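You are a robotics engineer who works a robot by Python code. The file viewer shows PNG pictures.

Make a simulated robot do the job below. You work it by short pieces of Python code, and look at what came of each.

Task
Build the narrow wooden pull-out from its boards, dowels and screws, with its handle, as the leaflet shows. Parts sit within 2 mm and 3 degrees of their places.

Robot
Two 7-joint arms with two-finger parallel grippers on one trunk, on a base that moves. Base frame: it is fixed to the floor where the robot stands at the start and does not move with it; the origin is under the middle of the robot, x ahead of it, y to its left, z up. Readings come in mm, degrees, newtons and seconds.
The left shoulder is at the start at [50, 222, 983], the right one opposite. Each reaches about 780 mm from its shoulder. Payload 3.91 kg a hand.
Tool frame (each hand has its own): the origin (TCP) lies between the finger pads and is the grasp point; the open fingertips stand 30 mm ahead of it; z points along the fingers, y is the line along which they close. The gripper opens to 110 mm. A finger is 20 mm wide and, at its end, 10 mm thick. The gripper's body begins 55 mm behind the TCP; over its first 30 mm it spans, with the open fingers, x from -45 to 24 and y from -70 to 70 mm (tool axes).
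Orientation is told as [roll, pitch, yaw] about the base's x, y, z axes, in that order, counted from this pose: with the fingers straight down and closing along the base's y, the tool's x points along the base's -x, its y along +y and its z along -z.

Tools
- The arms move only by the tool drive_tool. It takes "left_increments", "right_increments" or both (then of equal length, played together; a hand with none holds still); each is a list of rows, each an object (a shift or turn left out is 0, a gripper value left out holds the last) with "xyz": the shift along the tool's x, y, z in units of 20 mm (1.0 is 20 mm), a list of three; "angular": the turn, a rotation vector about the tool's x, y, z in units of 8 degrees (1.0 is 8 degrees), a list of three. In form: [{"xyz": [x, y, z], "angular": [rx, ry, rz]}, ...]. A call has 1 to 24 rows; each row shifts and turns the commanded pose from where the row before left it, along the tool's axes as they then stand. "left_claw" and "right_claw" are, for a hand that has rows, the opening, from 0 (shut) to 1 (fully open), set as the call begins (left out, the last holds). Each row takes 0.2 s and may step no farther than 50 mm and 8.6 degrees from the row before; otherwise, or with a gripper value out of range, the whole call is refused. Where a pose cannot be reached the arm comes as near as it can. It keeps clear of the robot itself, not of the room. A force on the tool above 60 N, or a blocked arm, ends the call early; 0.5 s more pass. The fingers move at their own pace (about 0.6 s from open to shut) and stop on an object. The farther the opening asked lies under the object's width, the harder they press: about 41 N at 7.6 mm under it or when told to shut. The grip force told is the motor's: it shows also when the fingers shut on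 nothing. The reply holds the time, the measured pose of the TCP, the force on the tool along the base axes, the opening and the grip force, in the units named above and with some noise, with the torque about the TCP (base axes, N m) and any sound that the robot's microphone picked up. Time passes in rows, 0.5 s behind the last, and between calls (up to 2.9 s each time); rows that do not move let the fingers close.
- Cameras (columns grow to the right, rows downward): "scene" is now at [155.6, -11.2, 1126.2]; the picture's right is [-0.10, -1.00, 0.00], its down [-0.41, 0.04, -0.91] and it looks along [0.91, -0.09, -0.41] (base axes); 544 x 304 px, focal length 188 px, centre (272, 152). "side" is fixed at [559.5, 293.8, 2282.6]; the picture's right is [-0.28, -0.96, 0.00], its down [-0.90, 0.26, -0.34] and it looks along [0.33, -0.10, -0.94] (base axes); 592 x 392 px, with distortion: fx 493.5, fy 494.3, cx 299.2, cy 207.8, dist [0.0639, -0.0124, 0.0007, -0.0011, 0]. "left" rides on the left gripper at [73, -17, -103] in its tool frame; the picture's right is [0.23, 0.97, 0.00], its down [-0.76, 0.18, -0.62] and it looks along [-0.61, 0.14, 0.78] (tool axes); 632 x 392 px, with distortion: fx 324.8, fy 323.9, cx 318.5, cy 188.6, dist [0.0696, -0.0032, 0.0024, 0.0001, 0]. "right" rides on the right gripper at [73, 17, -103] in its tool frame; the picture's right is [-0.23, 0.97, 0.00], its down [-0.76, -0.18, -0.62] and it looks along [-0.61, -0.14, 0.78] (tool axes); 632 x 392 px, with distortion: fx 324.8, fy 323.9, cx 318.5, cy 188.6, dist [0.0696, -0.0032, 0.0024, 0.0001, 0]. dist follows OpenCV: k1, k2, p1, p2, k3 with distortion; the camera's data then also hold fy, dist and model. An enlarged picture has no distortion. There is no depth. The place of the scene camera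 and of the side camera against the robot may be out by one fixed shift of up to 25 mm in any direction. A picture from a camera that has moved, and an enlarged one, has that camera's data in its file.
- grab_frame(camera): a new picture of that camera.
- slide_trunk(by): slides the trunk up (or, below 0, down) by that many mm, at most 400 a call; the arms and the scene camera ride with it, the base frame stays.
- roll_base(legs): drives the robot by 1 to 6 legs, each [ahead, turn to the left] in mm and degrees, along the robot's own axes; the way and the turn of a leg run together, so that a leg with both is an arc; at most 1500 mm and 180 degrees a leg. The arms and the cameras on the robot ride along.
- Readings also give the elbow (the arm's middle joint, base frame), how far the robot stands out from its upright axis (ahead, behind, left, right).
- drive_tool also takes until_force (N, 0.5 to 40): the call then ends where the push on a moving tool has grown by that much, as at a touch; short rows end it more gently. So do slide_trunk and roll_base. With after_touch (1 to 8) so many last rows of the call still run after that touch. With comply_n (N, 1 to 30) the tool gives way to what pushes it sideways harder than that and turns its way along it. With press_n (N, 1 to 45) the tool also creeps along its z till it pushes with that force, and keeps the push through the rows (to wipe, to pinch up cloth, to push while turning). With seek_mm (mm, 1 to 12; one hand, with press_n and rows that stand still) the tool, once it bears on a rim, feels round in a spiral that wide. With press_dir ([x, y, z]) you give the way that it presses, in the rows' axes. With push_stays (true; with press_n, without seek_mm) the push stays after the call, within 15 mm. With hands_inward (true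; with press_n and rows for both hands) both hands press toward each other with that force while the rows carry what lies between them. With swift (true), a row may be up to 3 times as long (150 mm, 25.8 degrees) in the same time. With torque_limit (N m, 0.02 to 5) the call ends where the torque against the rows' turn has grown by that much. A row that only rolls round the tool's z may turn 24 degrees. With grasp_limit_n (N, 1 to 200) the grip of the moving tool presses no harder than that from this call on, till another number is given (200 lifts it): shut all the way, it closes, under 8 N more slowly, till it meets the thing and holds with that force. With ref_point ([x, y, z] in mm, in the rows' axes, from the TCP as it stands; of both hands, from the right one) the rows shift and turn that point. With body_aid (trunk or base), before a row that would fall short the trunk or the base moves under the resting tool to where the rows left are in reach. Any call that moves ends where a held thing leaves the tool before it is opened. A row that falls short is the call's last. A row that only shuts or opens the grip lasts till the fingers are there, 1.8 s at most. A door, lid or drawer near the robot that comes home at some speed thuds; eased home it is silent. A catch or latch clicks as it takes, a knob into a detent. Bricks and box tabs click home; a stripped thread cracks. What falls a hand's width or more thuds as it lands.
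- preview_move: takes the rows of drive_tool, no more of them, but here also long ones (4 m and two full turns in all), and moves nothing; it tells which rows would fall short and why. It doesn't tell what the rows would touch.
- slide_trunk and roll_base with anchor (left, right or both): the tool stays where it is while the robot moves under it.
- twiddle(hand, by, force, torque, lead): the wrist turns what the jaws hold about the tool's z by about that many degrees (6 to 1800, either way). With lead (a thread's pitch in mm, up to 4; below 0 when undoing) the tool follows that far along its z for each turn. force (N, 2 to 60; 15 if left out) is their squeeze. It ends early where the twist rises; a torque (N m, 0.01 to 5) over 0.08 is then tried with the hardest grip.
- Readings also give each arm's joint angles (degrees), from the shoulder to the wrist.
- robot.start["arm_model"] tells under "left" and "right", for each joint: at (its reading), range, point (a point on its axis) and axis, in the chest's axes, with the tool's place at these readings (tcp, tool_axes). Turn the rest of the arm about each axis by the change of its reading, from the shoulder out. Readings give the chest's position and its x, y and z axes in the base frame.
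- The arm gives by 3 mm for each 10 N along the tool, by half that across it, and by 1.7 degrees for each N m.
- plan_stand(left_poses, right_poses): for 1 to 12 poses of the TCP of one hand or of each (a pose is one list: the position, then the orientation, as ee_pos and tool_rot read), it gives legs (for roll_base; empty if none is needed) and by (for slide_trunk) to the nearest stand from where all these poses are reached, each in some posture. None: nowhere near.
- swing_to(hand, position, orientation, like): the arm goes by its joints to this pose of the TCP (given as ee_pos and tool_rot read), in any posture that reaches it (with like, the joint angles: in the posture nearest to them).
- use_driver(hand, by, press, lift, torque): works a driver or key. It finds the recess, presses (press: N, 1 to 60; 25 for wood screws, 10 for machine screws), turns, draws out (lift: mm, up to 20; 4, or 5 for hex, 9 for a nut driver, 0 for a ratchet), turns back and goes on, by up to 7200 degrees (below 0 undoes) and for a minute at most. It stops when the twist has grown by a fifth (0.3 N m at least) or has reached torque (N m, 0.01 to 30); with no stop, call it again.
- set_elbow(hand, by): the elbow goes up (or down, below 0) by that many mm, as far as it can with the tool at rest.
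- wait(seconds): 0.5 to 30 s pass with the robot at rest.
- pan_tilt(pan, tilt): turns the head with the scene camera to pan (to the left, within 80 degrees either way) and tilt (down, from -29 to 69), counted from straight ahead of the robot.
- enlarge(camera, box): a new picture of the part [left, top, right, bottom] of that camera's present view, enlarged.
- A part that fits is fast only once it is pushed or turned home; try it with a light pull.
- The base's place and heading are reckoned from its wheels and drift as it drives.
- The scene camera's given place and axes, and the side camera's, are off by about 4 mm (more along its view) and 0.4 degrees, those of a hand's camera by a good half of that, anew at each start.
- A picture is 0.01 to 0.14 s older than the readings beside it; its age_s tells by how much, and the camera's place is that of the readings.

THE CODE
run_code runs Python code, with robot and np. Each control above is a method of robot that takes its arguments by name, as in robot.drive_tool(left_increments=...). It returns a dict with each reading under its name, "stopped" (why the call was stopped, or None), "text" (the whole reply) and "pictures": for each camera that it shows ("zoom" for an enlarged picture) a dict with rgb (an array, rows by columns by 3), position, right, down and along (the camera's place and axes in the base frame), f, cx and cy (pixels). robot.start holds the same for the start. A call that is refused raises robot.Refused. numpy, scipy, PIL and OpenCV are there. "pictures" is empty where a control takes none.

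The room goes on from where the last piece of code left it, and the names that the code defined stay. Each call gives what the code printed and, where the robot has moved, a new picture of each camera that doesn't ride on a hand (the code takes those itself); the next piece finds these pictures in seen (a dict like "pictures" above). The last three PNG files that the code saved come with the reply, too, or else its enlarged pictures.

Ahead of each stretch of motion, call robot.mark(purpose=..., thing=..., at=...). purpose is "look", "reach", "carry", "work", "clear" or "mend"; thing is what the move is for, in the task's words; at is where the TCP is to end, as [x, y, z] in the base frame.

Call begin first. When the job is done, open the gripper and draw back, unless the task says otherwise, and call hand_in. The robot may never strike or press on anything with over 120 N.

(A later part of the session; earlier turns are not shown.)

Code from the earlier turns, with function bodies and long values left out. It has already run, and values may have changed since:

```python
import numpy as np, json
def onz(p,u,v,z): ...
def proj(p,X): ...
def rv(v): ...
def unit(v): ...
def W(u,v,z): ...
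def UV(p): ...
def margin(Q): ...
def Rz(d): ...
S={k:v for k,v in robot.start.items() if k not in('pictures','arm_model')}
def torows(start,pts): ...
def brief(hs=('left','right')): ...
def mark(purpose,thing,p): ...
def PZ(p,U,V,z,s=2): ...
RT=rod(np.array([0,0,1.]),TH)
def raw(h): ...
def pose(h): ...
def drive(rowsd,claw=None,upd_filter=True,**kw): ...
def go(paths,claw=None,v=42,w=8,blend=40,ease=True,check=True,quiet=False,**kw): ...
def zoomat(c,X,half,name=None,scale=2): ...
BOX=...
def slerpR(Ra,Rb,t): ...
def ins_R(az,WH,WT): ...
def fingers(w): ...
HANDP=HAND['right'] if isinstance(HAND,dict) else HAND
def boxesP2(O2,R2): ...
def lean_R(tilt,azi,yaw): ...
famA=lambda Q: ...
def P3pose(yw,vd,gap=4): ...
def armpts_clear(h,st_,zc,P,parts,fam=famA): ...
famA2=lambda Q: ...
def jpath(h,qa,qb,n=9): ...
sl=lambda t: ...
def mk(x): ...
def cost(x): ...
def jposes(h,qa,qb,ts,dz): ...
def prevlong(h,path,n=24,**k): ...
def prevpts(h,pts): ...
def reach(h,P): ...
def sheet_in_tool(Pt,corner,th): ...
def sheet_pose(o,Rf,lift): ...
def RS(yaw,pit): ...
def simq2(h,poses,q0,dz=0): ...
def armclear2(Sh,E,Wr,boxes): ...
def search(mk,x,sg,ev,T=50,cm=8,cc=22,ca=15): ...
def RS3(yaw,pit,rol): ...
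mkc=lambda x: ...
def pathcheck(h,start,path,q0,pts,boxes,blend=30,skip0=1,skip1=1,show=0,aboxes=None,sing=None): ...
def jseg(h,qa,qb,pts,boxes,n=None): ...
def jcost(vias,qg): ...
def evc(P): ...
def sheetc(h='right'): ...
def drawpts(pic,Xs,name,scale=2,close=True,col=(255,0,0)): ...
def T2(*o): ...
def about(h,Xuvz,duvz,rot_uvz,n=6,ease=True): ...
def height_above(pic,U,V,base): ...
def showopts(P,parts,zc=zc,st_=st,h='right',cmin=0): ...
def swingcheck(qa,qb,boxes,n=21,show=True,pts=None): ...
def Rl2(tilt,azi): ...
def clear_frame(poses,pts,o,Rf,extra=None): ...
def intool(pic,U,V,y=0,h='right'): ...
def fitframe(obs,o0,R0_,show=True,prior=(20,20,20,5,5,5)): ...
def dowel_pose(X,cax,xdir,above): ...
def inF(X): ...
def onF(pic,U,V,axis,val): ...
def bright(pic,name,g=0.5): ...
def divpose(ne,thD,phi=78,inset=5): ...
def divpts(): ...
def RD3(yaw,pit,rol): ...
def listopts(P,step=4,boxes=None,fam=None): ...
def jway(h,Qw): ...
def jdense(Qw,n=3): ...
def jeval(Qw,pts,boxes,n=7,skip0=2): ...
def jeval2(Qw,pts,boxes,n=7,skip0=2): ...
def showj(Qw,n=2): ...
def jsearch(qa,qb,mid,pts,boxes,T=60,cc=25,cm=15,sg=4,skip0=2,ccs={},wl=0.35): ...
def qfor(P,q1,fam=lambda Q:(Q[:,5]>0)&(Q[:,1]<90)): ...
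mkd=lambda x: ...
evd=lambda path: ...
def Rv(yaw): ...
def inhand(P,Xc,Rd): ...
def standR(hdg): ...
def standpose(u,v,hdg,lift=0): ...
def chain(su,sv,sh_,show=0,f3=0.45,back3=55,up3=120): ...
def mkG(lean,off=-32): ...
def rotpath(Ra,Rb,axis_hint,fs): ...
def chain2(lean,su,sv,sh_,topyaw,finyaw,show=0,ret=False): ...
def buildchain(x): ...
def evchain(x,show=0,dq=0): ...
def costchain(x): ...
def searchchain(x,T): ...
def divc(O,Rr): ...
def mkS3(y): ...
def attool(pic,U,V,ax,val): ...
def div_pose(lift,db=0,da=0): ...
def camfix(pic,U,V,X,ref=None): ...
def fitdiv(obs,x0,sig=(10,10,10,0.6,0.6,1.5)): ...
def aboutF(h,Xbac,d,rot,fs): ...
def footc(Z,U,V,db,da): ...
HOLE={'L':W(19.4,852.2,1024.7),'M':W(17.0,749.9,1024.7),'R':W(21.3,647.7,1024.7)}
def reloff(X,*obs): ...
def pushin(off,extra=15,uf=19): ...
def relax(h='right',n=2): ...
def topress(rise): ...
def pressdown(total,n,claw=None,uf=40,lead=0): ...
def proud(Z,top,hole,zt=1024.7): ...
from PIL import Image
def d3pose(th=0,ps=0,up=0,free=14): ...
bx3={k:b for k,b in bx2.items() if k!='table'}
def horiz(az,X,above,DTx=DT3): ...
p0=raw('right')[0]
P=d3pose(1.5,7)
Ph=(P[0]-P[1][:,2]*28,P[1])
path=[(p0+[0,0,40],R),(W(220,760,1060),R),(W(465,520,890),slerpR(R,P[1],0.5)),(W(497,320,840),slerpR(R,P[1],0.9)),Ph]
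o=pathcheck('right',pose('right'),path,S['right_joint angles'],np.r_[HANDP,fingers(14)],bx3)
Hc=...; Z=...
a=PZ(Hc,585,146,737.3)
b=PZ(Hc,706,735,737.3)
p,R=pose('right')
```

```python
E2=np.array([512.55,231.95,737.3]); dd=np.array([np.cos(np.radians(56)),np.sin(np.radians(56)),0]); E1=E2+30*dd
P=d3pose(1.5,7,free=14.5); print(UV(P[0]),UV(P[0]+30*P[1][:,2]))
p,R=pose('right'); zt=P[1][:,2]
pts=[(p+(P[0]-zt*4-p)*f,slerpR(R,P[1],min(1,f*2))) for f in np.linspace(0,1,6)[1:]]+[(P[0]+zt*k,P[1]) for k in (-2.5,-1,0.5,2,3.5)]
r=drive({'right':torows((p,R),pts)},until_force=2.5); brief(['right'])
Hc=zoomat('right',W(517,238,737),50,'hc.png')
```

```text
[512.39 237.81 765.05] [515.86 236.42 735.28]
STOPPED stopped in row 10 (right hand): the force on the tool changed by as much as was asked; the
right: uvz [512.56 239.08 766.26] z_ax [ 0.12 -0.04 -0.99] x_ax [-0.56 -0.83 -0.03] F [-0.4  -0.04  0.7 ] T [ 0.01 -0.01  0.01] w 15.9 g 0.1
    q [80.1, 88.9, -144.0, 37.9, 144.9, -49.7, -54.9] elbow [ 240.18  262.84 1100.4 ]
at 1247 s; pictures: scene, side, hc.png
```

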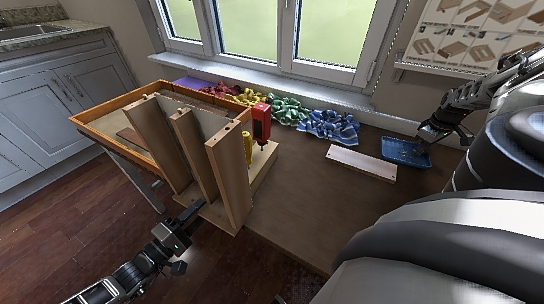

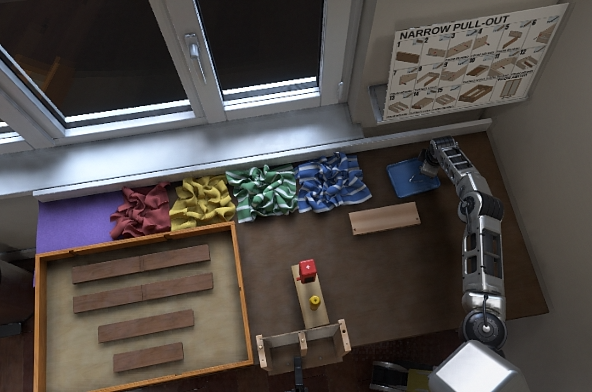

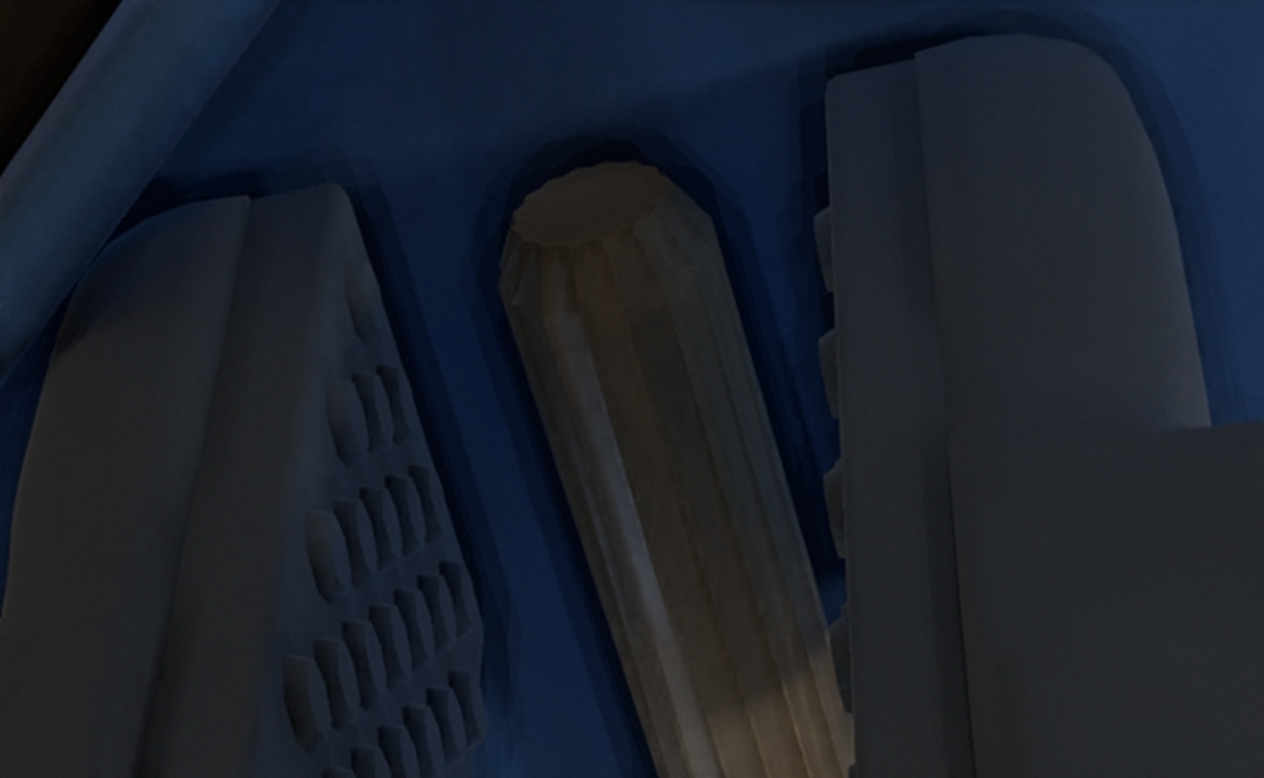

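```python
p,R=pose('right')
print('end, on its height',R.T@(onz(Hc,593/2,205/2,737.3)-p))
print('pad corners',attool(Hc,333,183,2,30),attool(Hc,826,76,2,30))
print(UV(p),UV(raw('right')[0]),S['right_ft_force'])
Z=zoomat('scene',W(516,237,740),14,'z.png'); bright(Z,'z.png',0.6)
Zs=zoomat('side',W(516,237,740),14,'zs.png'); bright(Zs,'zs.png',0.6)
```

```text
end, on its height [ 6.99 -0.21 29.02]
pad corners [ 9.41 -9.16 30.  ] [ 9.49  8.77 30.  ]
[512.56 239.08 766.26] [512.62 238.94 766.1 ] [-0.4, 0.0, 0.7]
at 1250 s; pictures: z.png, zs.png
```

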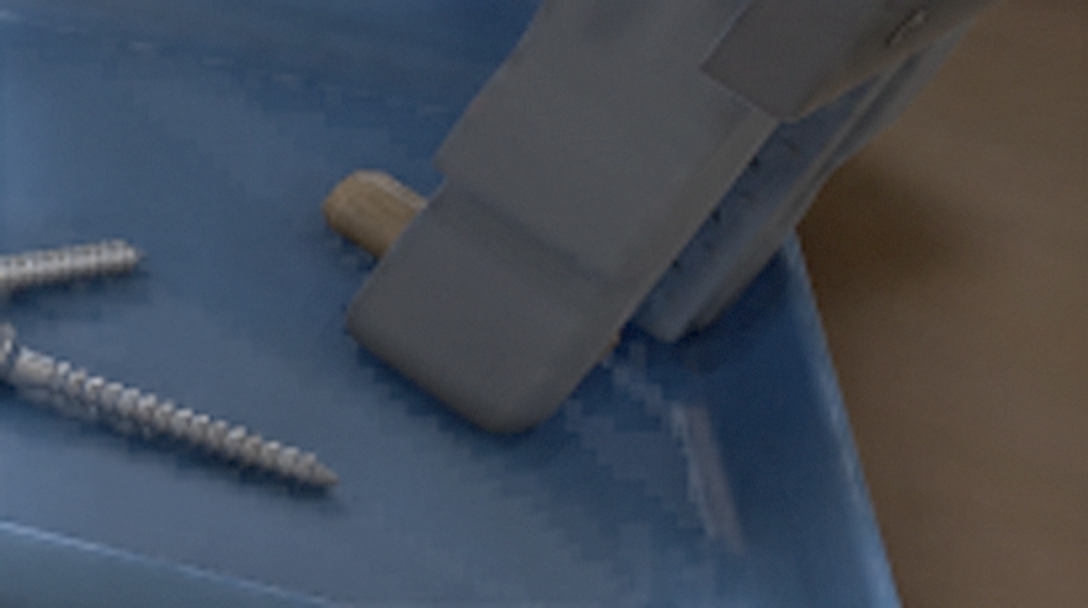

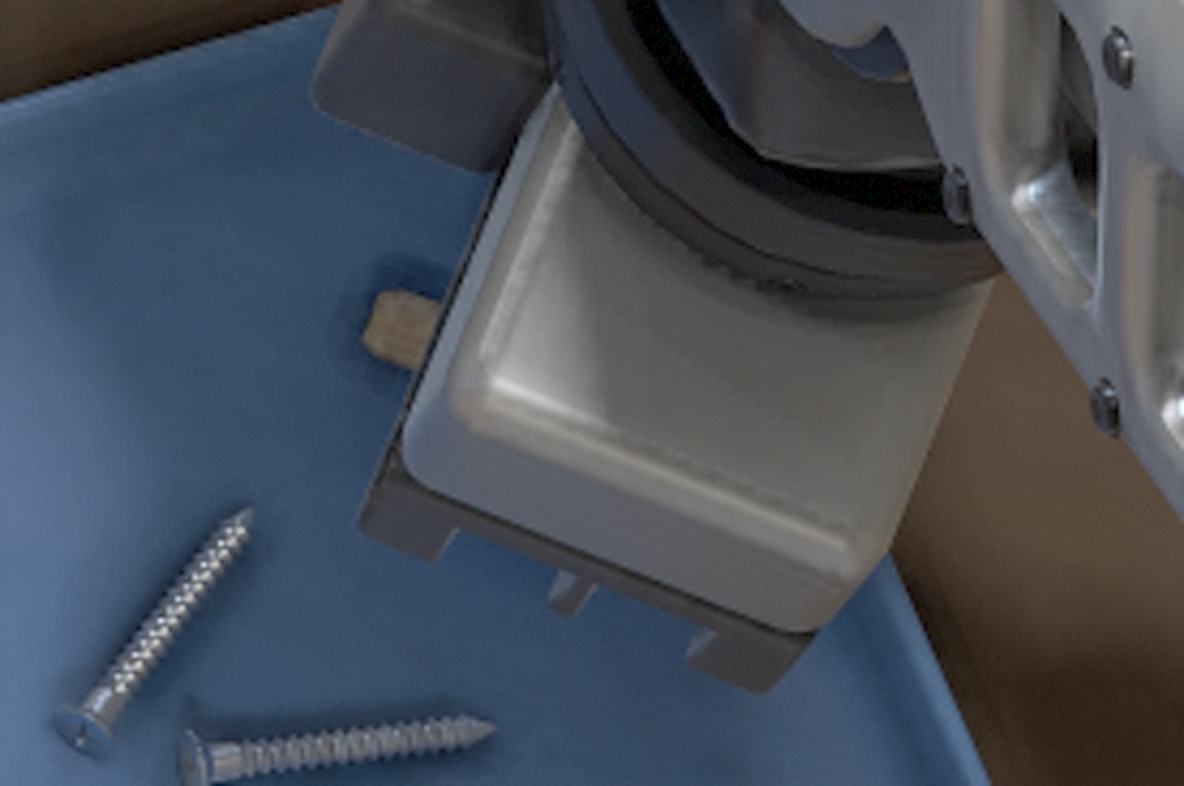

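```python
p,R=pose('right'); Xt=p+R@np.array([0,0,29.])
ax=RT@dd
# take out 1.5 degrees of the side lean while sinking
sgn=1 if abs((rv(ax*1.5)@R)[2,2])>abs(R[2,2]) else -1
pts=[]
for k in range(1,6):
    M=rv(ax*sgn*1.5*min(1,k/3)); pts.append((Xt+M@(p-Xt)+[0,0,-0.8*k],M@R))
r=drive({'right':torows((p,R),pts)},{'right':11.5},until_force=4); brief(['right'])
p,R=pose('right')
Hc=zoomat('right',W(517,238,737),50,'hc.png')
```

```text
STOPPED stopped in row 4 (right hand): the force on the tool changed by as much as was asked; the 
right: uvz [512.88 238.61 765.98] z_ax [ 0.1  -0.03 -0.99] x_ax [-0.56 -0.83 -0.03] F [-0.83  0.33  0.3 ] T [ 0.04 -0.01 -0.03] w 12.0 g 0.2
    q [76.4, 86.9, -145.5, 35.0, 153.0, -51.1, -58.6] elbow [ 243.53  266.95 1095.1 ]
at 1253 s; pictures: scene, side, hc.png
```

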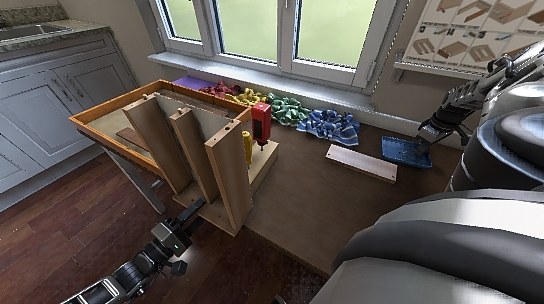

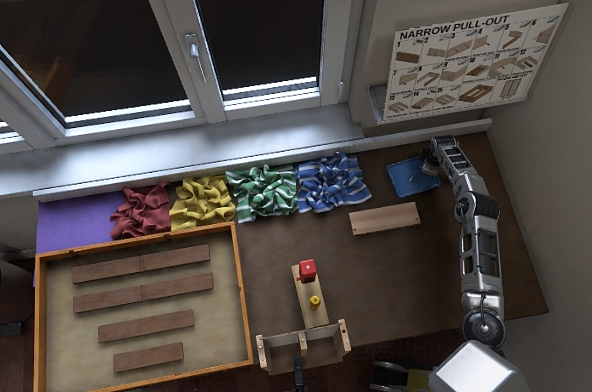

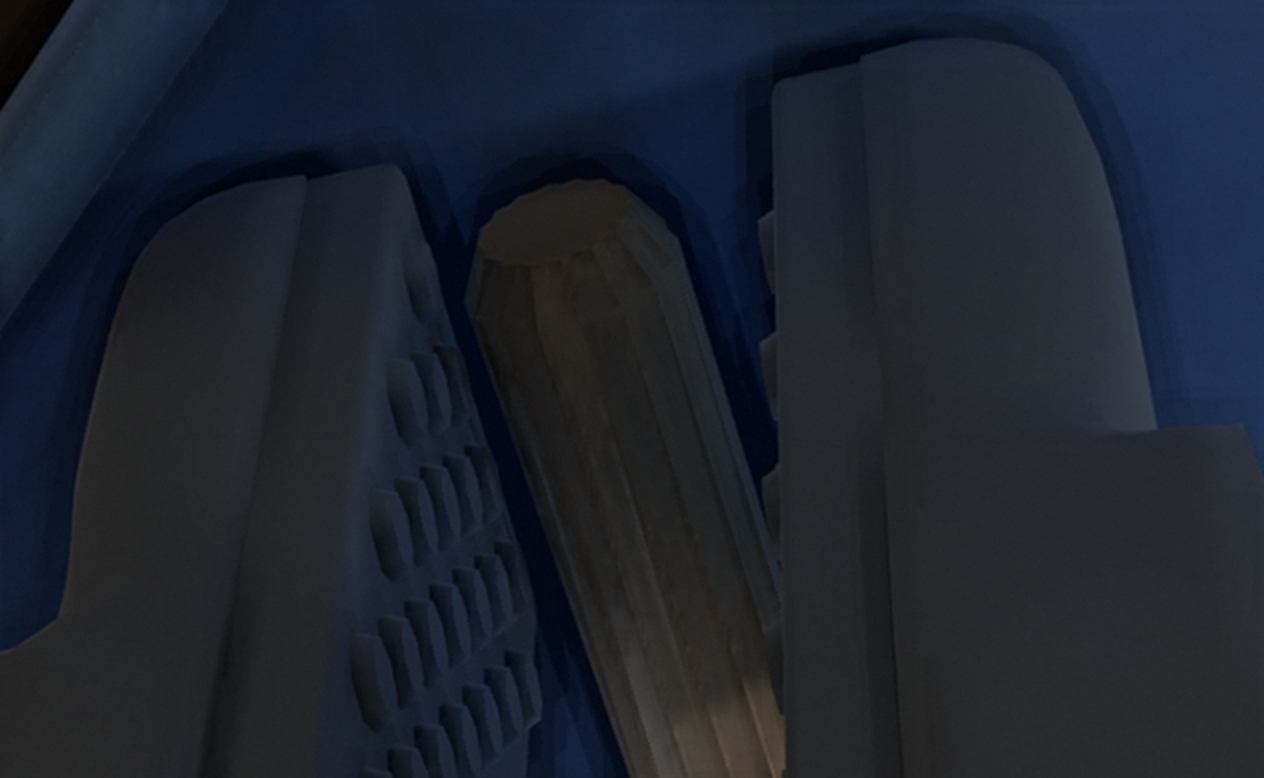

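```python
p,R=pose('right')
r=drive({'right':torows((p,R),[(p+[0,0,-0.7],R)])+[{}]*2},{'right':0}); brief(['right'])
p,R=pose('right')
Hc=zoomat('right',W(517,238,737),50,'hc.png')
Z=zoomat('scene',W(516,237,740),14,'z.png'); bright(Z,'z.png',0.6)
```

```text
right: uvz [513.07 238.62 765.33] z_ax [ 0.09 -0.03 -1.  ] x_ax [-0.56 -0.83 -0.03] F [-0.45 -0.54  1.9 ] T [-0.    0.03  0.02] w 5.9 g 40.7
    q [74.2, 85.7, -145.9, 33.5, 156.2, -51.9, -59.7] elbow [ 246.02  272.7  1094.2 ]
at 1257 s; pictures: scene, side, hc.png, z.png
```

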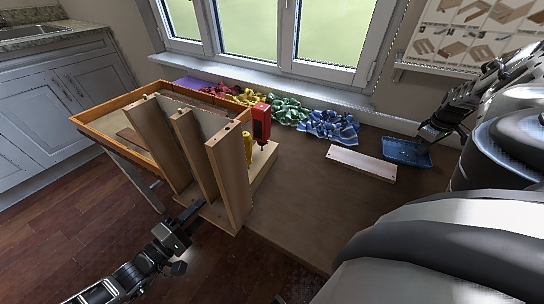

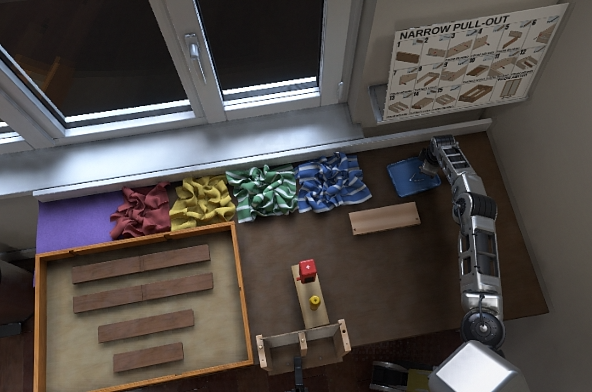

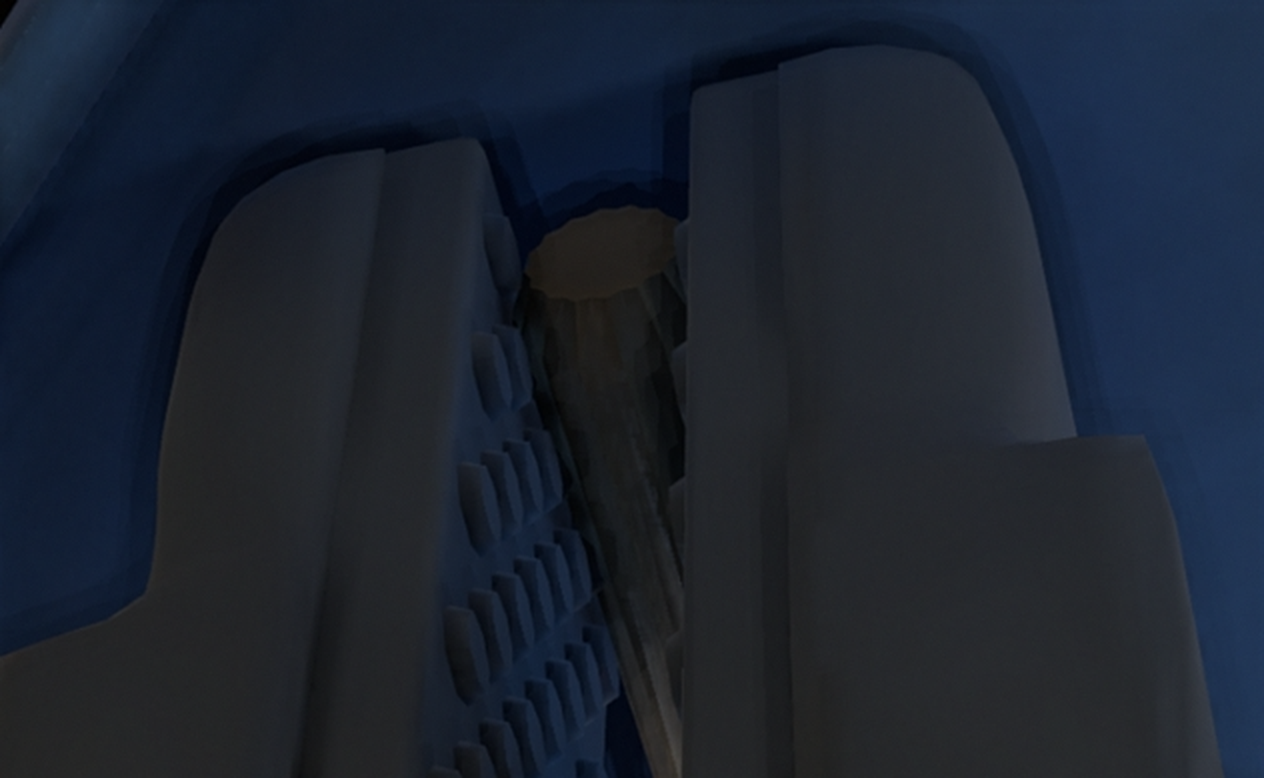

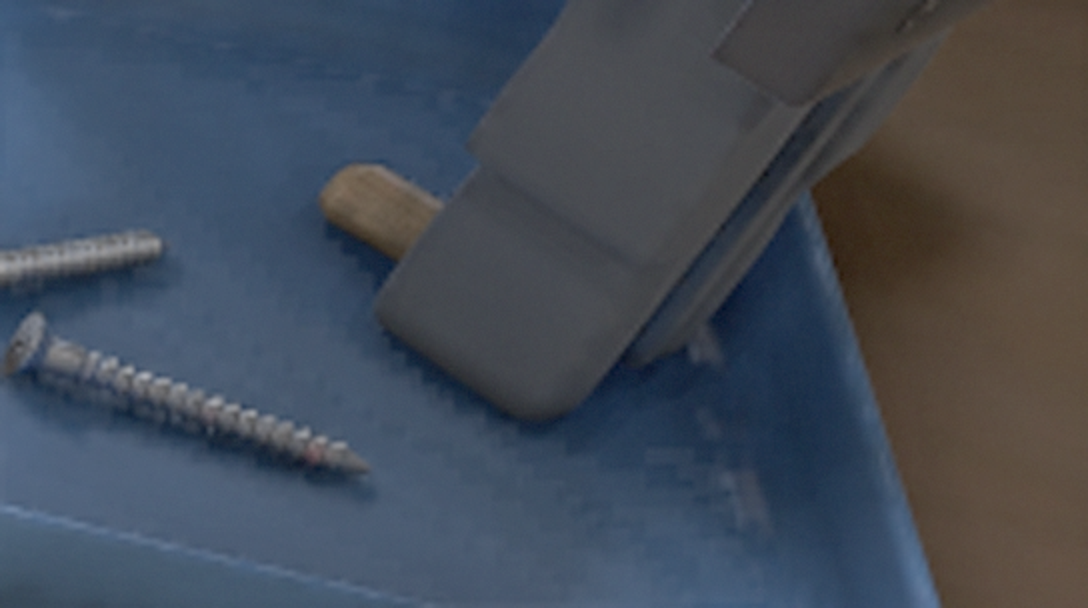

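```python
p,R=pose('right')
Eb=intool(Hc,604,253); DA=R.T@(RT@dd); DA[1]=0; DA=unit(DA); DT=Eb+30*DA; print(Eb,DA,DT)
def horiz(az,X,above):
    Rr=ins_R(az,Eb,DT); return X+[0,0,above]-Rr@DT,Rr
pts3=np.r_[HANDP,fingers(8),[DT]]
bx3['table']=BOX['table']; bx3['back']=BOX['back']
rng=np.random.default_rng(0); out=[]
for it in range(160):
    az=rng.choice([10,15,20,25]); PI=horiz(az,HOLE['R'],9)
    m1=W(rng.uniform(380,470),rng.uniform(330,540),rng.uniform(870,960)); f1=rng.uniform(0.1,0.7)
    m2=W(rng.uniform(130,260),rng.uniform(560,650),rng.uniform(1050,1090)); f2=rng.uniform(max(f1,0.6),1)
    dyaw=rng.uniform(-50,50)
    path=[(p+RT@np.array([-6,2,50]),R),(m1,Rz(dyaw)@slerpR(R,PI[1],f1)),(m2,slerpR(R,PI[1],f2)),(PI[0]+RT@np.array([18,-5,12]),PI[1]),PI]
    o=pathcheck('right',(p,R),path,S['right_joint angles'],pts3,bx3,skip0=3)
    m=margin(o[4][3:]).min()
    out.append((min(m,o[1]-5,o[2]-15),az,path,o))
out.sort(key=lambda x:-x[0])
for s,az,path,o in out[:6]: print(round(s,1),az,[UV(x[0]).round() for x in path[1:3]],np.round(o[:4]),o[4][-1].round())
```

```text
[ 6.24  0.   25.34] [-1.    0.    0.03] [-23.75   0.    26.1 ]
2.7 15 [array([461., 366., 883.]), array([ 140.,  608., 1057.])] [ 3. 13. 29. 38.] [ 16.  65. -11. 111. 153. -72. 105.]
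-2.9 15 [array([403., 362., 888.]), array([ 197.,  578., 1081.])] [-3. 15. 26. 36.] [ 15.  60.  -7. 111. 149. -75. 109.]
-6.3 10 [array([438., 487., 875.]), array([ 178.,  636., 1050.])] [-6.  0. 11. 36.] [ 33.  71. -33. 107. 162. -74.  97.]
-7.2 20 [array([401., 476., 933.]), array([ 256.,  620., 1071.])] [-7. 13. 39. 41.] [ 11.  72. -11. 115. 159. -64.  99.]
-7.3 15 [array([383., 470., 890.]), array([ 233.,  590., 1060.])] [-7.  4. 15. 35.] [ 28.  75. -31. 111. 165. -68.  94.]
-7.5 10 [array([424., 535., 940.]), array([ 165.,  638., 1085.])] [-7.  6. 17. 37.] [ 52.  76. -57. 107. 170. -72.  89.]
at 1257 s; pictures: none, as the robot has not moved
```

```python
def mk(x):
    az,m1,f1,d1,m2,f2,d2=x[0],x[1:4],x[4],x[5],x[6:9],x[9],x[10]
    PI=horiz(az,HOLE['R'],9)
    return [(p+RT@np.array([-8,2,50]),R),(W(*m1),Rz(d1)@slerpR(R,PI[1],f1)),(W(*m2),Rz(d2)@slerpR(R,PI[1],min(f2,1))),(PI[0]+RT@np.array([18,-5,12]),PI[1]),PI]
def ev(x):
    o=pathcheck('right',(p,R),mk(x),S['right_joint angles'],pts3,bx3,skip0=3); m=margin(o[4][3:]).min(); j=np.abs(np.diff(o[4],axis=0)).max()
    return min(m,o[1]-2,o[2]-12,14)-0.25*max(0,len(o[4])-37)-0.3*max(0,j-18),o
import time; t0=time.time(); best=None
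lo=np.array([10,380,300,860,0.0,-70,120,560,1045,0.6,-30]); hi=np.array([25,480,560,980,0.7,70,280,680,1100,1,30])
pop=[]
for it in range(120):
    x=rng.uniform(lo,hi); pop.append((ev(x)[0],x))
while time.time()-t0<50:
    pop.sort(key=lambda a:-a[0]); pop=pop[:8]
    for k in range(16):
        x=np.clip(pop[rng.integers(0,5)][1]+rng.normal(size=11)*(hi-lo)*0.1,lo,hi); pop.append((ev(x)[0],x))
pop.sort(key=lambda a:-a[0])
for s,x in pop[:3]: print(round(s,1),x.round(2))
o=pathcheck('right',(p,R),mk(pop[0][1]),S['right_joint angles'],pts3,bx3,skip0=3,show=18)
```

```text
7.5 [  14.39  386.42  300.    912.82    0.2   -10.4   147.23  604.78 1077.62    0.69   -7.3 ]
7.5 [  19.7   406.26  300.    915.58    0.1   -27.79  158.74  611.61 1083.38    0.84   -3.  ]
7.5 [  15.28  405.58  300.    924.69    0.22  -17.82  161.46  578.49 1069.27    0.7    -5.08]
   [510. 239. 787.] [  93.   95. -140.   41.  126.  -56.  -49.] E [ 233.  237. 1103.] 7
   [492. 247. 825.] [  93.  104. -117.   53.  101.  -68.  -36.] E [ 214.  200. 1108.] 30
   [461. 263. 851.] [  90.  107. -107.   62.   96.  -78.  -24.] E [ 204.  184. 1114.] 37
   [430. 278. 877.] [  88.  110. -100.   70.   94.  -88.  -13.] E [ 197.  174. 1118.] 27
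   [399. 294. 902.] [ 88. 111. -95.  76.  96. -96.  -3.] E [ 192.  168. 1121.] 19
   [371. 320. 923.] [  88.  111.  -92.   81.  100. -103.    7.] E [ 194.  170. 1122.] 12
   [346. 351. 940.] [  85.  109.  -88.   84.  105. -107.   16.] E [ 200.  179. 1127.] 8
   [322. 382. 957.] [  74.  107.  -79.   86.  114. -107.   24.] E [ 207.  190. 1142.] 8
   [297. 414. 974.] [  62.  105.  -67.   88.  122. -107.   32.] E [ 214.  204. 1154.] 8
   [ 260.  461. 1000.] [  46.  102.  -51.   91.  133. -107.   44.] E [ 224.  225. 1161.] 8
   [ 236.  492. 1017.] [  39.   99.  -40.   92.  139. -106.   54.] E [ 232.  239. 1155.] 9
   [ 211.  524. 1034.] [  34.   94.  -30.   93.  142. -106.   65.] E [ 240.  256. 1137.] 9
   [ 186.  555. 1051.] [  36.   86.  -25.   94.  143. -106.   78.] E [ 247.  279. 1105.] 9
   [ 162.  586. 1068.] [  41.   78.  -24.   94.  143. -104.   89.] E [ 250.  306. 1078.] 11
   [ 132.  610. 1076.] [ 41.  75. -24.  96. 147. -97.  96.] E [ 250.  318. 1065.] 17
   [ 107.  620. 1074.] [ 35.  75. -24. 101. 154. -88.  97.] E [ 248.  310. 1061.] 10
   [  81.  630. 1072.] [ 24.  72. -16. 105. 156. -80. 101.] E [ 241.  308. 1036.] 8
   [  46.  641. 1058.] [ 18.  66. -15. 110. 155. -72. 103.] E [ 232.  311. 1008.] 9
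{'shelf': 49, 'sR': 18, 'sh': 14} arm 44 margin 7 n 36
at 1257 s; pictures: none, as the robot has not moved
```

```python
path=mk(pop[0][1]); PI=path[-1]
mark('carry','dowel',PI[0]+[0,0,-15])
go({'right':path},v=40,w=7.5,blend=30)
Z=zoomat('scene',HOLE['R']+[0,0,8],24,'z.png')
Zs=zoomat('side',HOLE['R']+[0,0,8],12,'zs.png')
Hc=zoomat('right',HOLE['R']+[0,0,12],50,'hc.png')
```

```text
right: uvz [  46.28  639.99 1060.88] z_ax [-0.97  0.25 -0.03] x_ax [-0.03  0.    1.  ] F [0.19 0.12 0.8 ] T [0.01 0.03 0.01] w 5.9 g 41.1
    q [24.1, 72.8, -24.1, 110.7, 161.6, -69.7, 97.2] elbow [ 241.9   307.37 1041.7 ]
at 1263 s; pictures: scene, side, z.png, zs.png, hc.png
```

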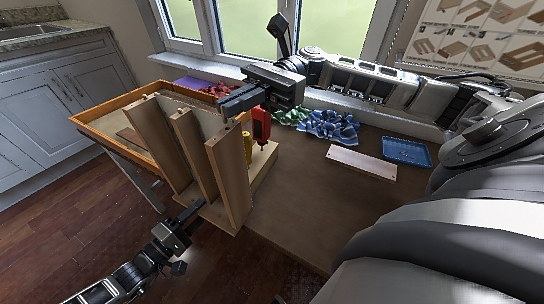

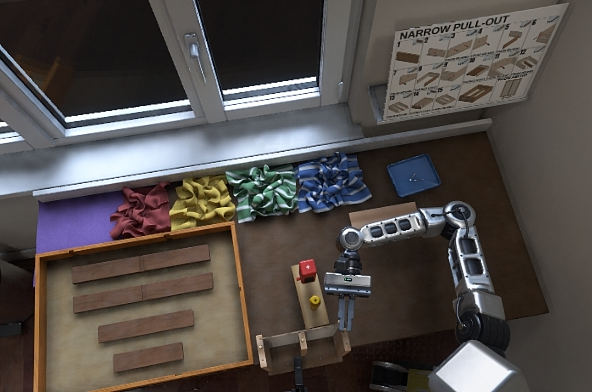

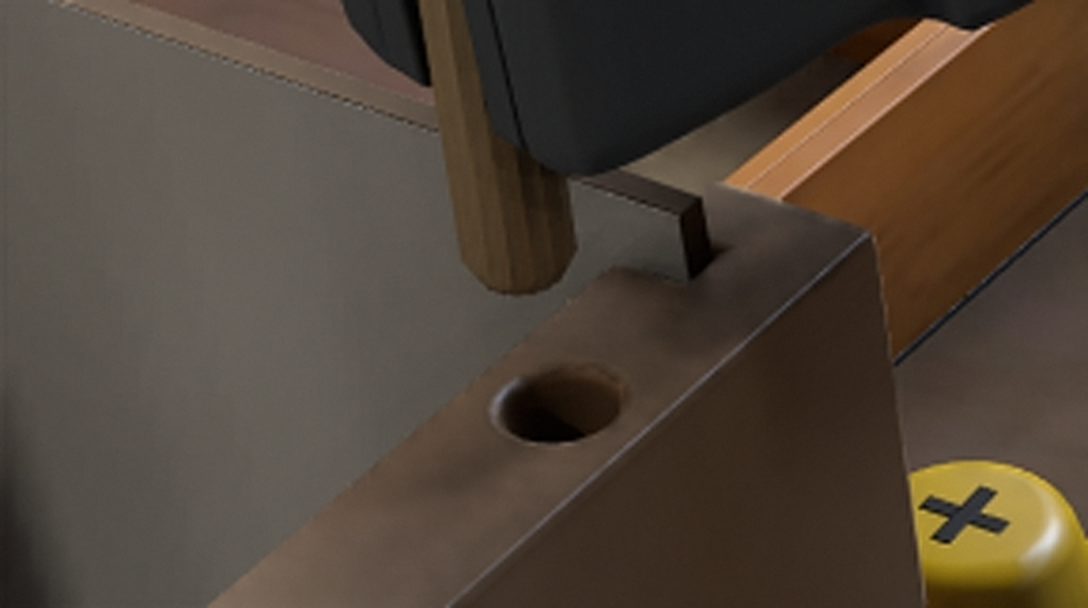

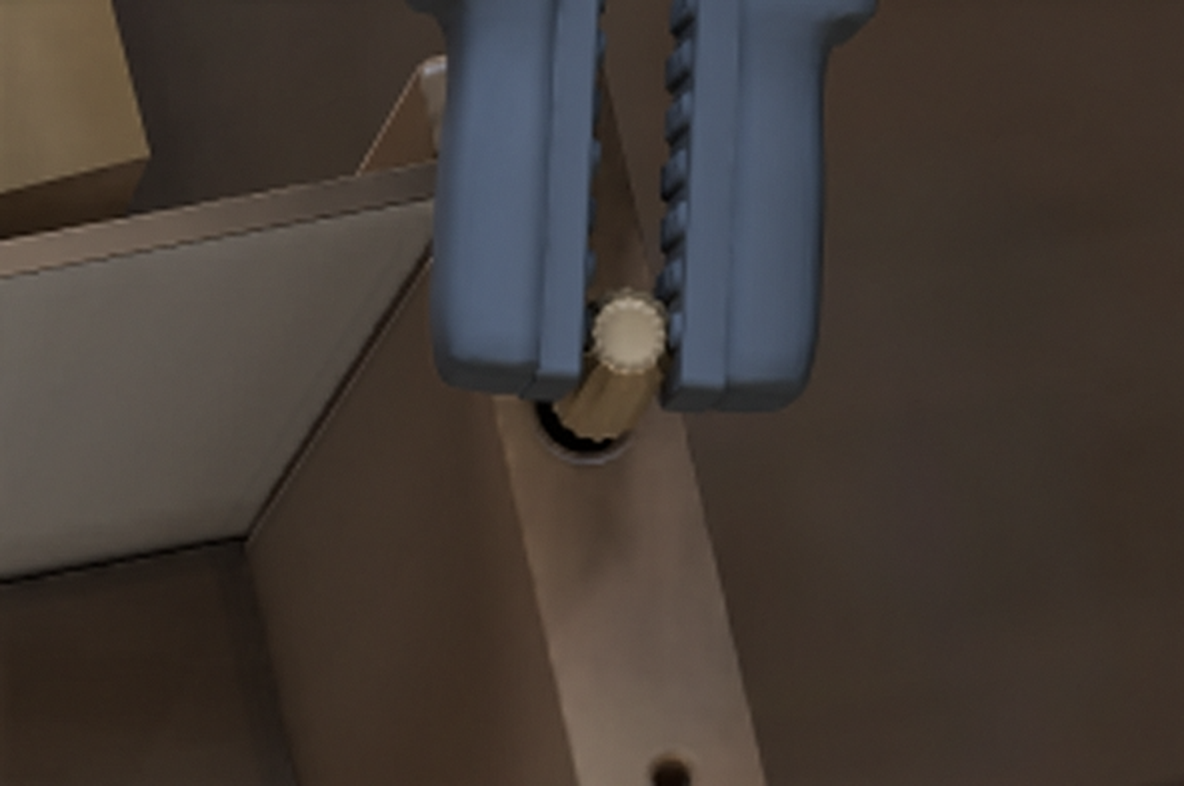

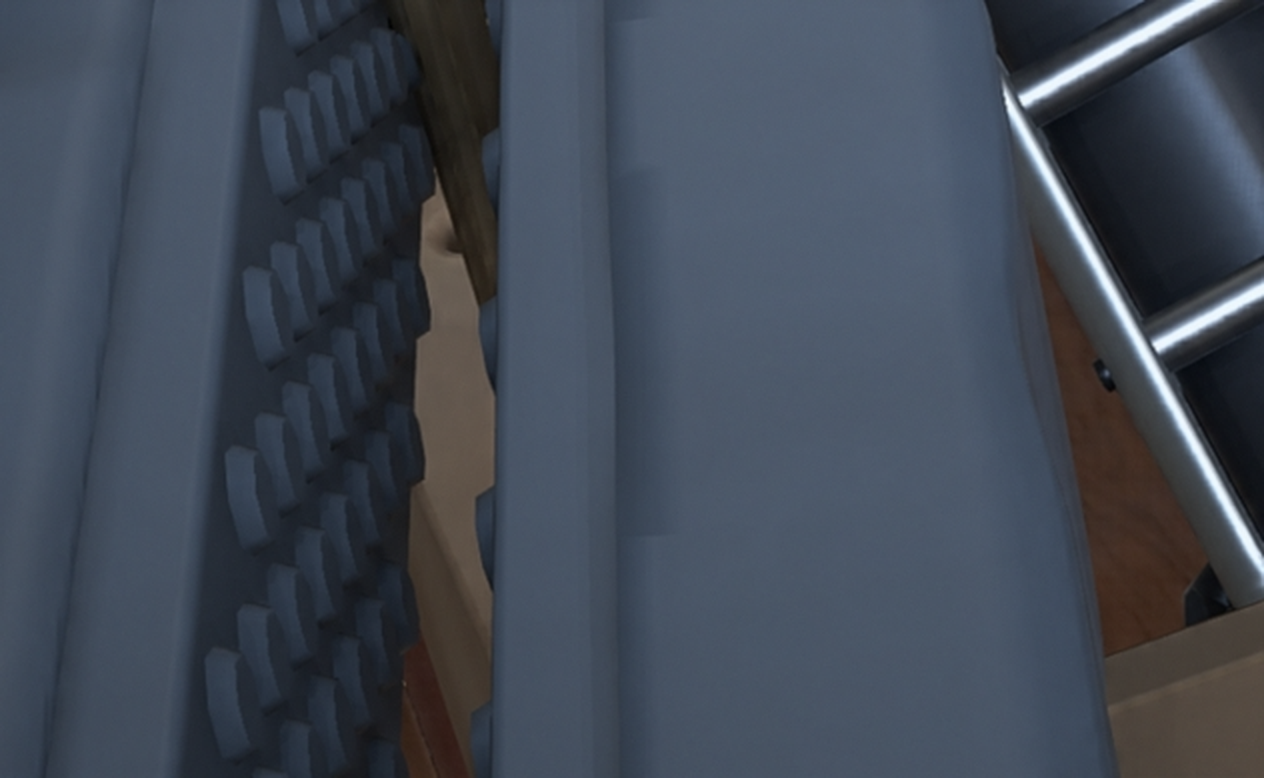

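```python
off,e=reloff(HOLE['R'],(Zs,(595,406),(585,415)),(Z,(523,265),(560,404))); print(off,e)
zt=1024.7+off[2]
print('top-tip',PZ(Zs,629,332,zt+30)-PZ(Zs,597,402,zt+1.7))
# lean seen from the scene camera: the edges of the dowel against a plumb line
T0=W(*PZ(Z,523,265,zt)); print(proj(Z,T0)*2,proj(Z,T0+[0,0,3])*2,proj(Z,T0+[0,0,14])*2)
print('hole',PZ(Zs,585,415,1024.7),PZ(Z,560,404,1024.7))
```

```text
[-0.44  0.37 12.12] [0.01, 0.01]
top-tip [ 2.43 -0.46 28.3 ]
[523. 265.] [515.5  228.85] [487.04  91.79]
hole [  20.35  647.64 1024.7 ] [  20.48  647.32 1024.7 ]
at 1263 s; pictures: none, as the robot has not moved
```

```python
Z2=zoomat('scene',HOLE['R']+[0,0,26],24)
T0=W(*PZ(Z,523,265,zt))
L=[T0+[0,0,k] for k in (0,6,12,18,24,30)]
lean=RT@np.array([2.6,-0.45,0])/28.3
from PIL import ImageDraw
im=Image.fromarray((255*(Z2['rgb']/255.)**0.6).astype(np.uint8)).resize((1088,608),Image.BICUBIC); d=ImageDraw.Draw(im)
side_=np.array(Z2['right'])
vd=unit(T0-np.array(Z2['position'])); sd=unit(np.cross(vd,[0,0,1.]))
for s in (-4,4):
    d.line([tuple(proj(Z2,T0+sd*s+[0,0,k])*2) for k in (2,30)],fill=(255,0,0))
    d.line([tuple(proj(Z2,T0+sd*s+lean*k+[0,0,k])*2) for k in (2,30)],fill=(0,255,0))
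im.save('z2.png')
Image.fromarray(Zs['rgb'][130:250,240:360]).resize((960,960),Image.BICUBIC).save('zs.png')
```

```text
at 1265 s; pictures: z2.png, zs.png
```

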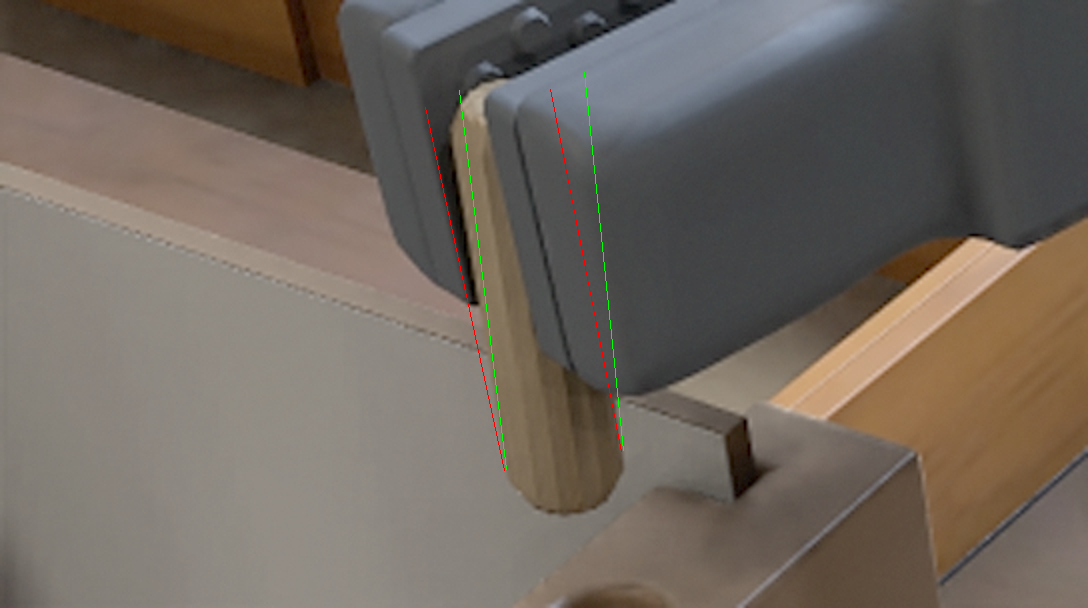

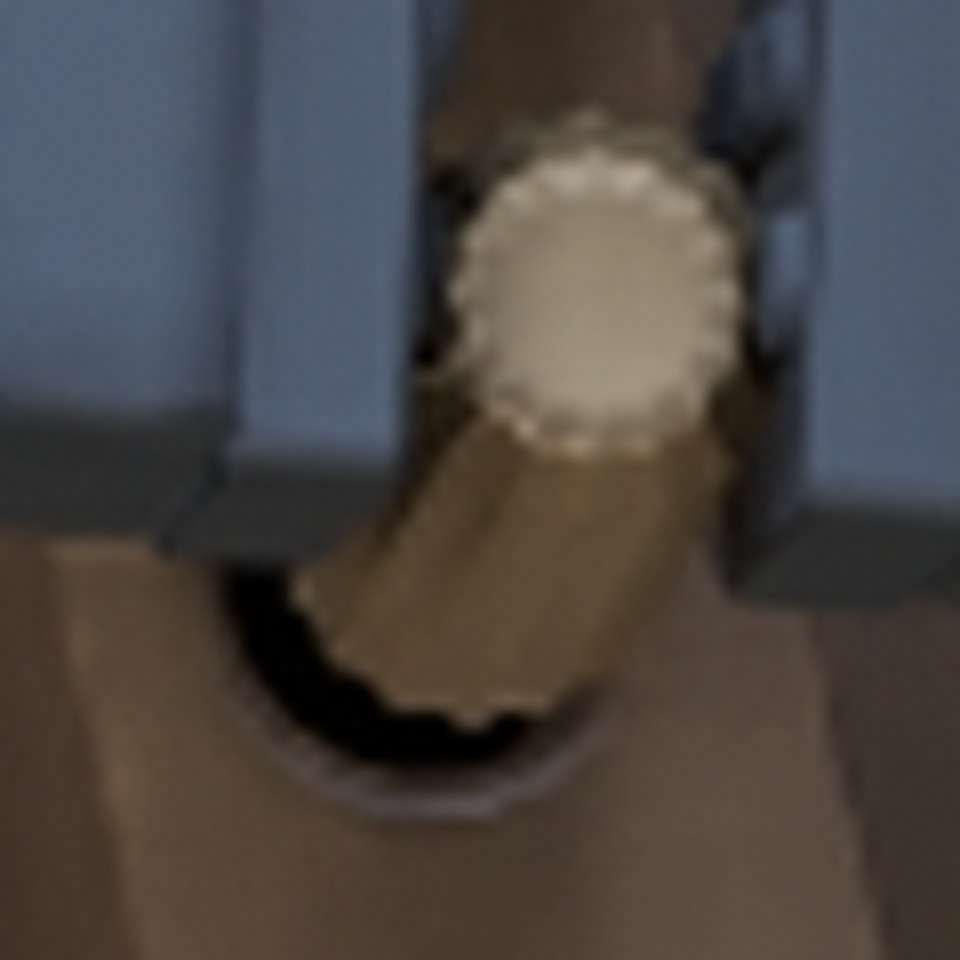

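```python
p,R=pose('right'); Tt=p+R@np.array([-23.7,0,28.0]); pts=[]
tot=off[2]+10; n=10
for k in range(1,n+1):
    f=min(1,k/3); M=rv(RT@np.array([-0.6,-3.8,0])*f)
    pts.append((Tt+M@(p-Tt)+RT@np.array([-off[0]*f,-off[1]*f,-tot*k/n]),M@R))
mark('work','dowel',pts[-1][0])
pr,Rr=raw('right'); z0=(pr+Rr@np.array([-23.7,0,28.0]))[2]
r=drive({'right':torows((p,R),pts)},until_force=15); brief()
pr,Rr=raw('right'); print('depth',z0-(pr+Rr@np.array([-23.7,0,28.0]))[2]-off[2])
Z=zoomat('scene',HOLE['R']+[0,0,10],24); bright(Z,'z.png',0.6)
Zs=zoomat('side',HOLE['R']+[0,0,8],12,'zs.png')
```

```text
STOPPED stopped in row 10 (right hand): the force on the tool changed by as much as was asked; the
left: uvz [-32.18 771.04 718.52] z_ax [ 1.   -0.09  0.01] x_ax [-0.09 -1.   -0.  ] F [ 0.53  0.75 -0.3 ] T [-0.02  0.06  0.05] w 50.4 g 40.8
    q [49.2, 12.6, -108.8, 54.8, -136.1, -44.8, -74.2] elbow [-423.35  732.5   918.4 ]
right: uvz [  47.01  640.53 1050.9 ] z_ax [-0.97  0.25 -0.07] x_ax [-0.08  0.    1.  ] F [ 0.52 -0.25  2.9 ] T [0.06 0.09 0.04] w 5.9 g 41.1
    q [17.2, 64.4, -11.3, 110.7, 150.0, -73.7, 106.1] elbow [229.74 312.   996.4 ]
depth -0.3134487761863056
at 1268 s; pictures: scene, side, z.png, zs.png
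```

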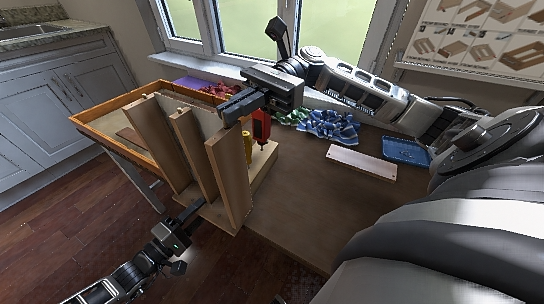

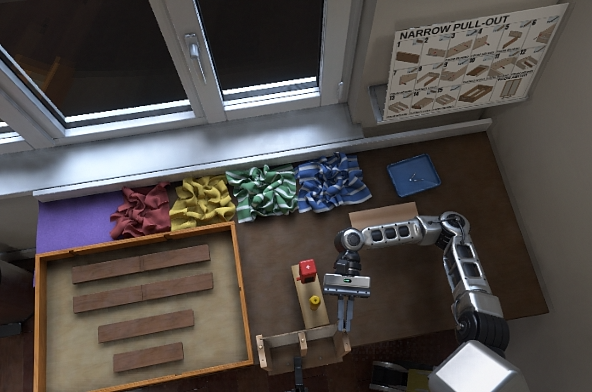

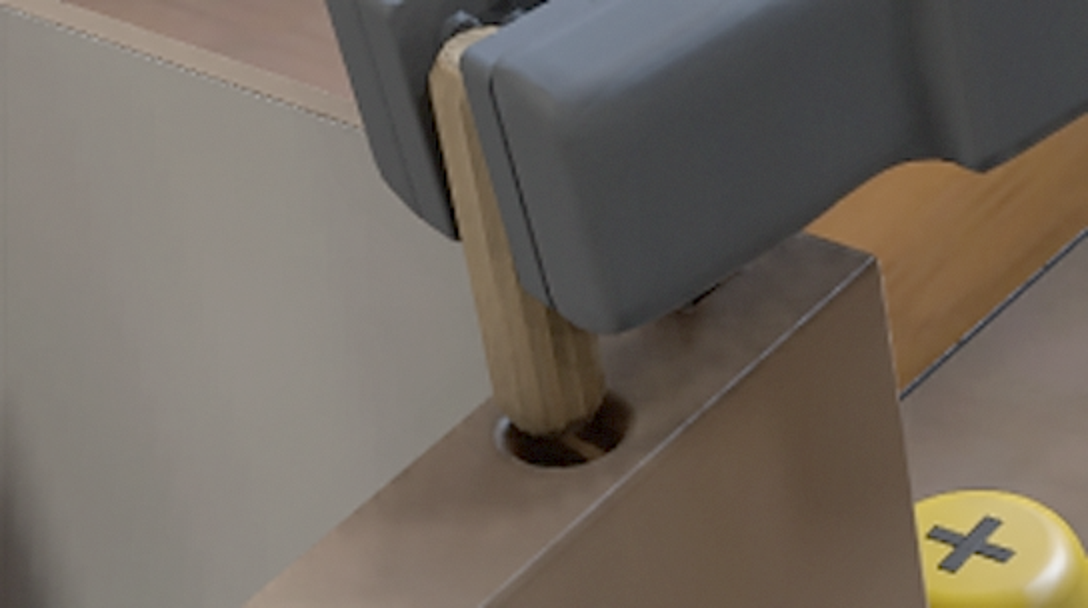

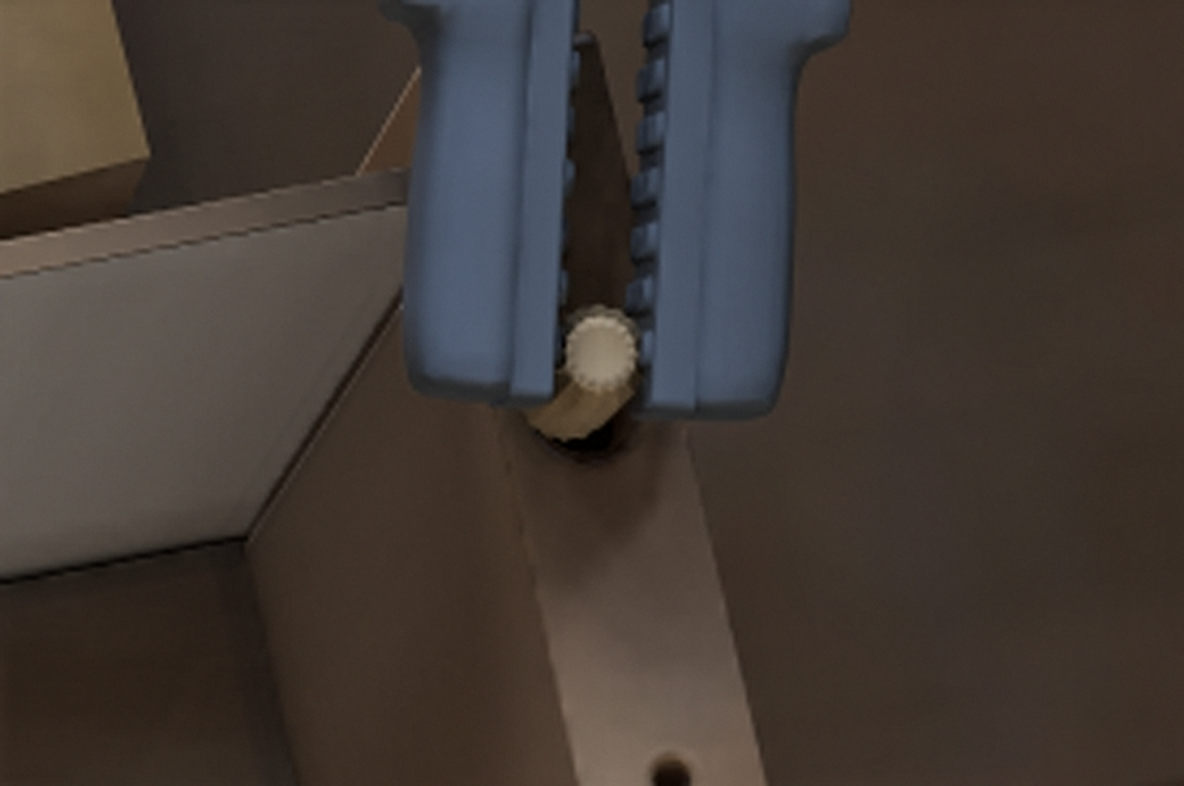

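```python
off,e=reloff(HOLE['R'],(Zs,(569,399),(585,415)),(Z,(553,407),(563,428))); print(off,e, 'top-tip',PZ(Zs,601,350,1054.7)-PZ(Zs,570,396,1026.7))
p,R=pose('right'); d=RT@np.array([-off[0],-off[1],0])
pts=[(p+d*0.6+[0,0,1.2],R),(p+d+[0,0,1.0],R),(p+d+[0,0,0.2],R)]+[(p+d+[0,0,-k*1.7],R) for k in range(1,7)]
pr,Rr=raw('right'); z0=(pr+Rr@np.array([-23.7,0,28.0]))[2]
r=drive({'right':torows((p,R),pts)},until_force=17); brief(['right'])
pr,Rr=raw('right'); print('depth',z0-(pr+Rr@np.array([-23.7,0,28.0]))[2])
Z=zoomat('scene',HOLE['R']+[0,0,10],24); bright(Z,'z.png',0.6)
Zs=zoomat('side',HOLE['R']+[0,0,8],12,'zs.png')
```

```text
[1.14 1.29 0.77] [0.31, 0.31] top-tip [ 0.7  -0.12 28.  ]
right: uvz [  45.87  639.24 1040.7 ] z_ax [-0.97  0.25 -0.07] x_ax [-0.08  0.    1.  ] F [ 1.08 -1.91 11.3 ] T [-0.04  0.31  0.01] w 5.9 g 40.6
    q [15.1, 61.5, -8.5, 110.8, 147.0, -75.1, 108.1] elbow [224.64 315.06 986.8 ]
depth 7.1794670615786345
at 1273 s; pictures: scene, side, z.png, zs.png
```

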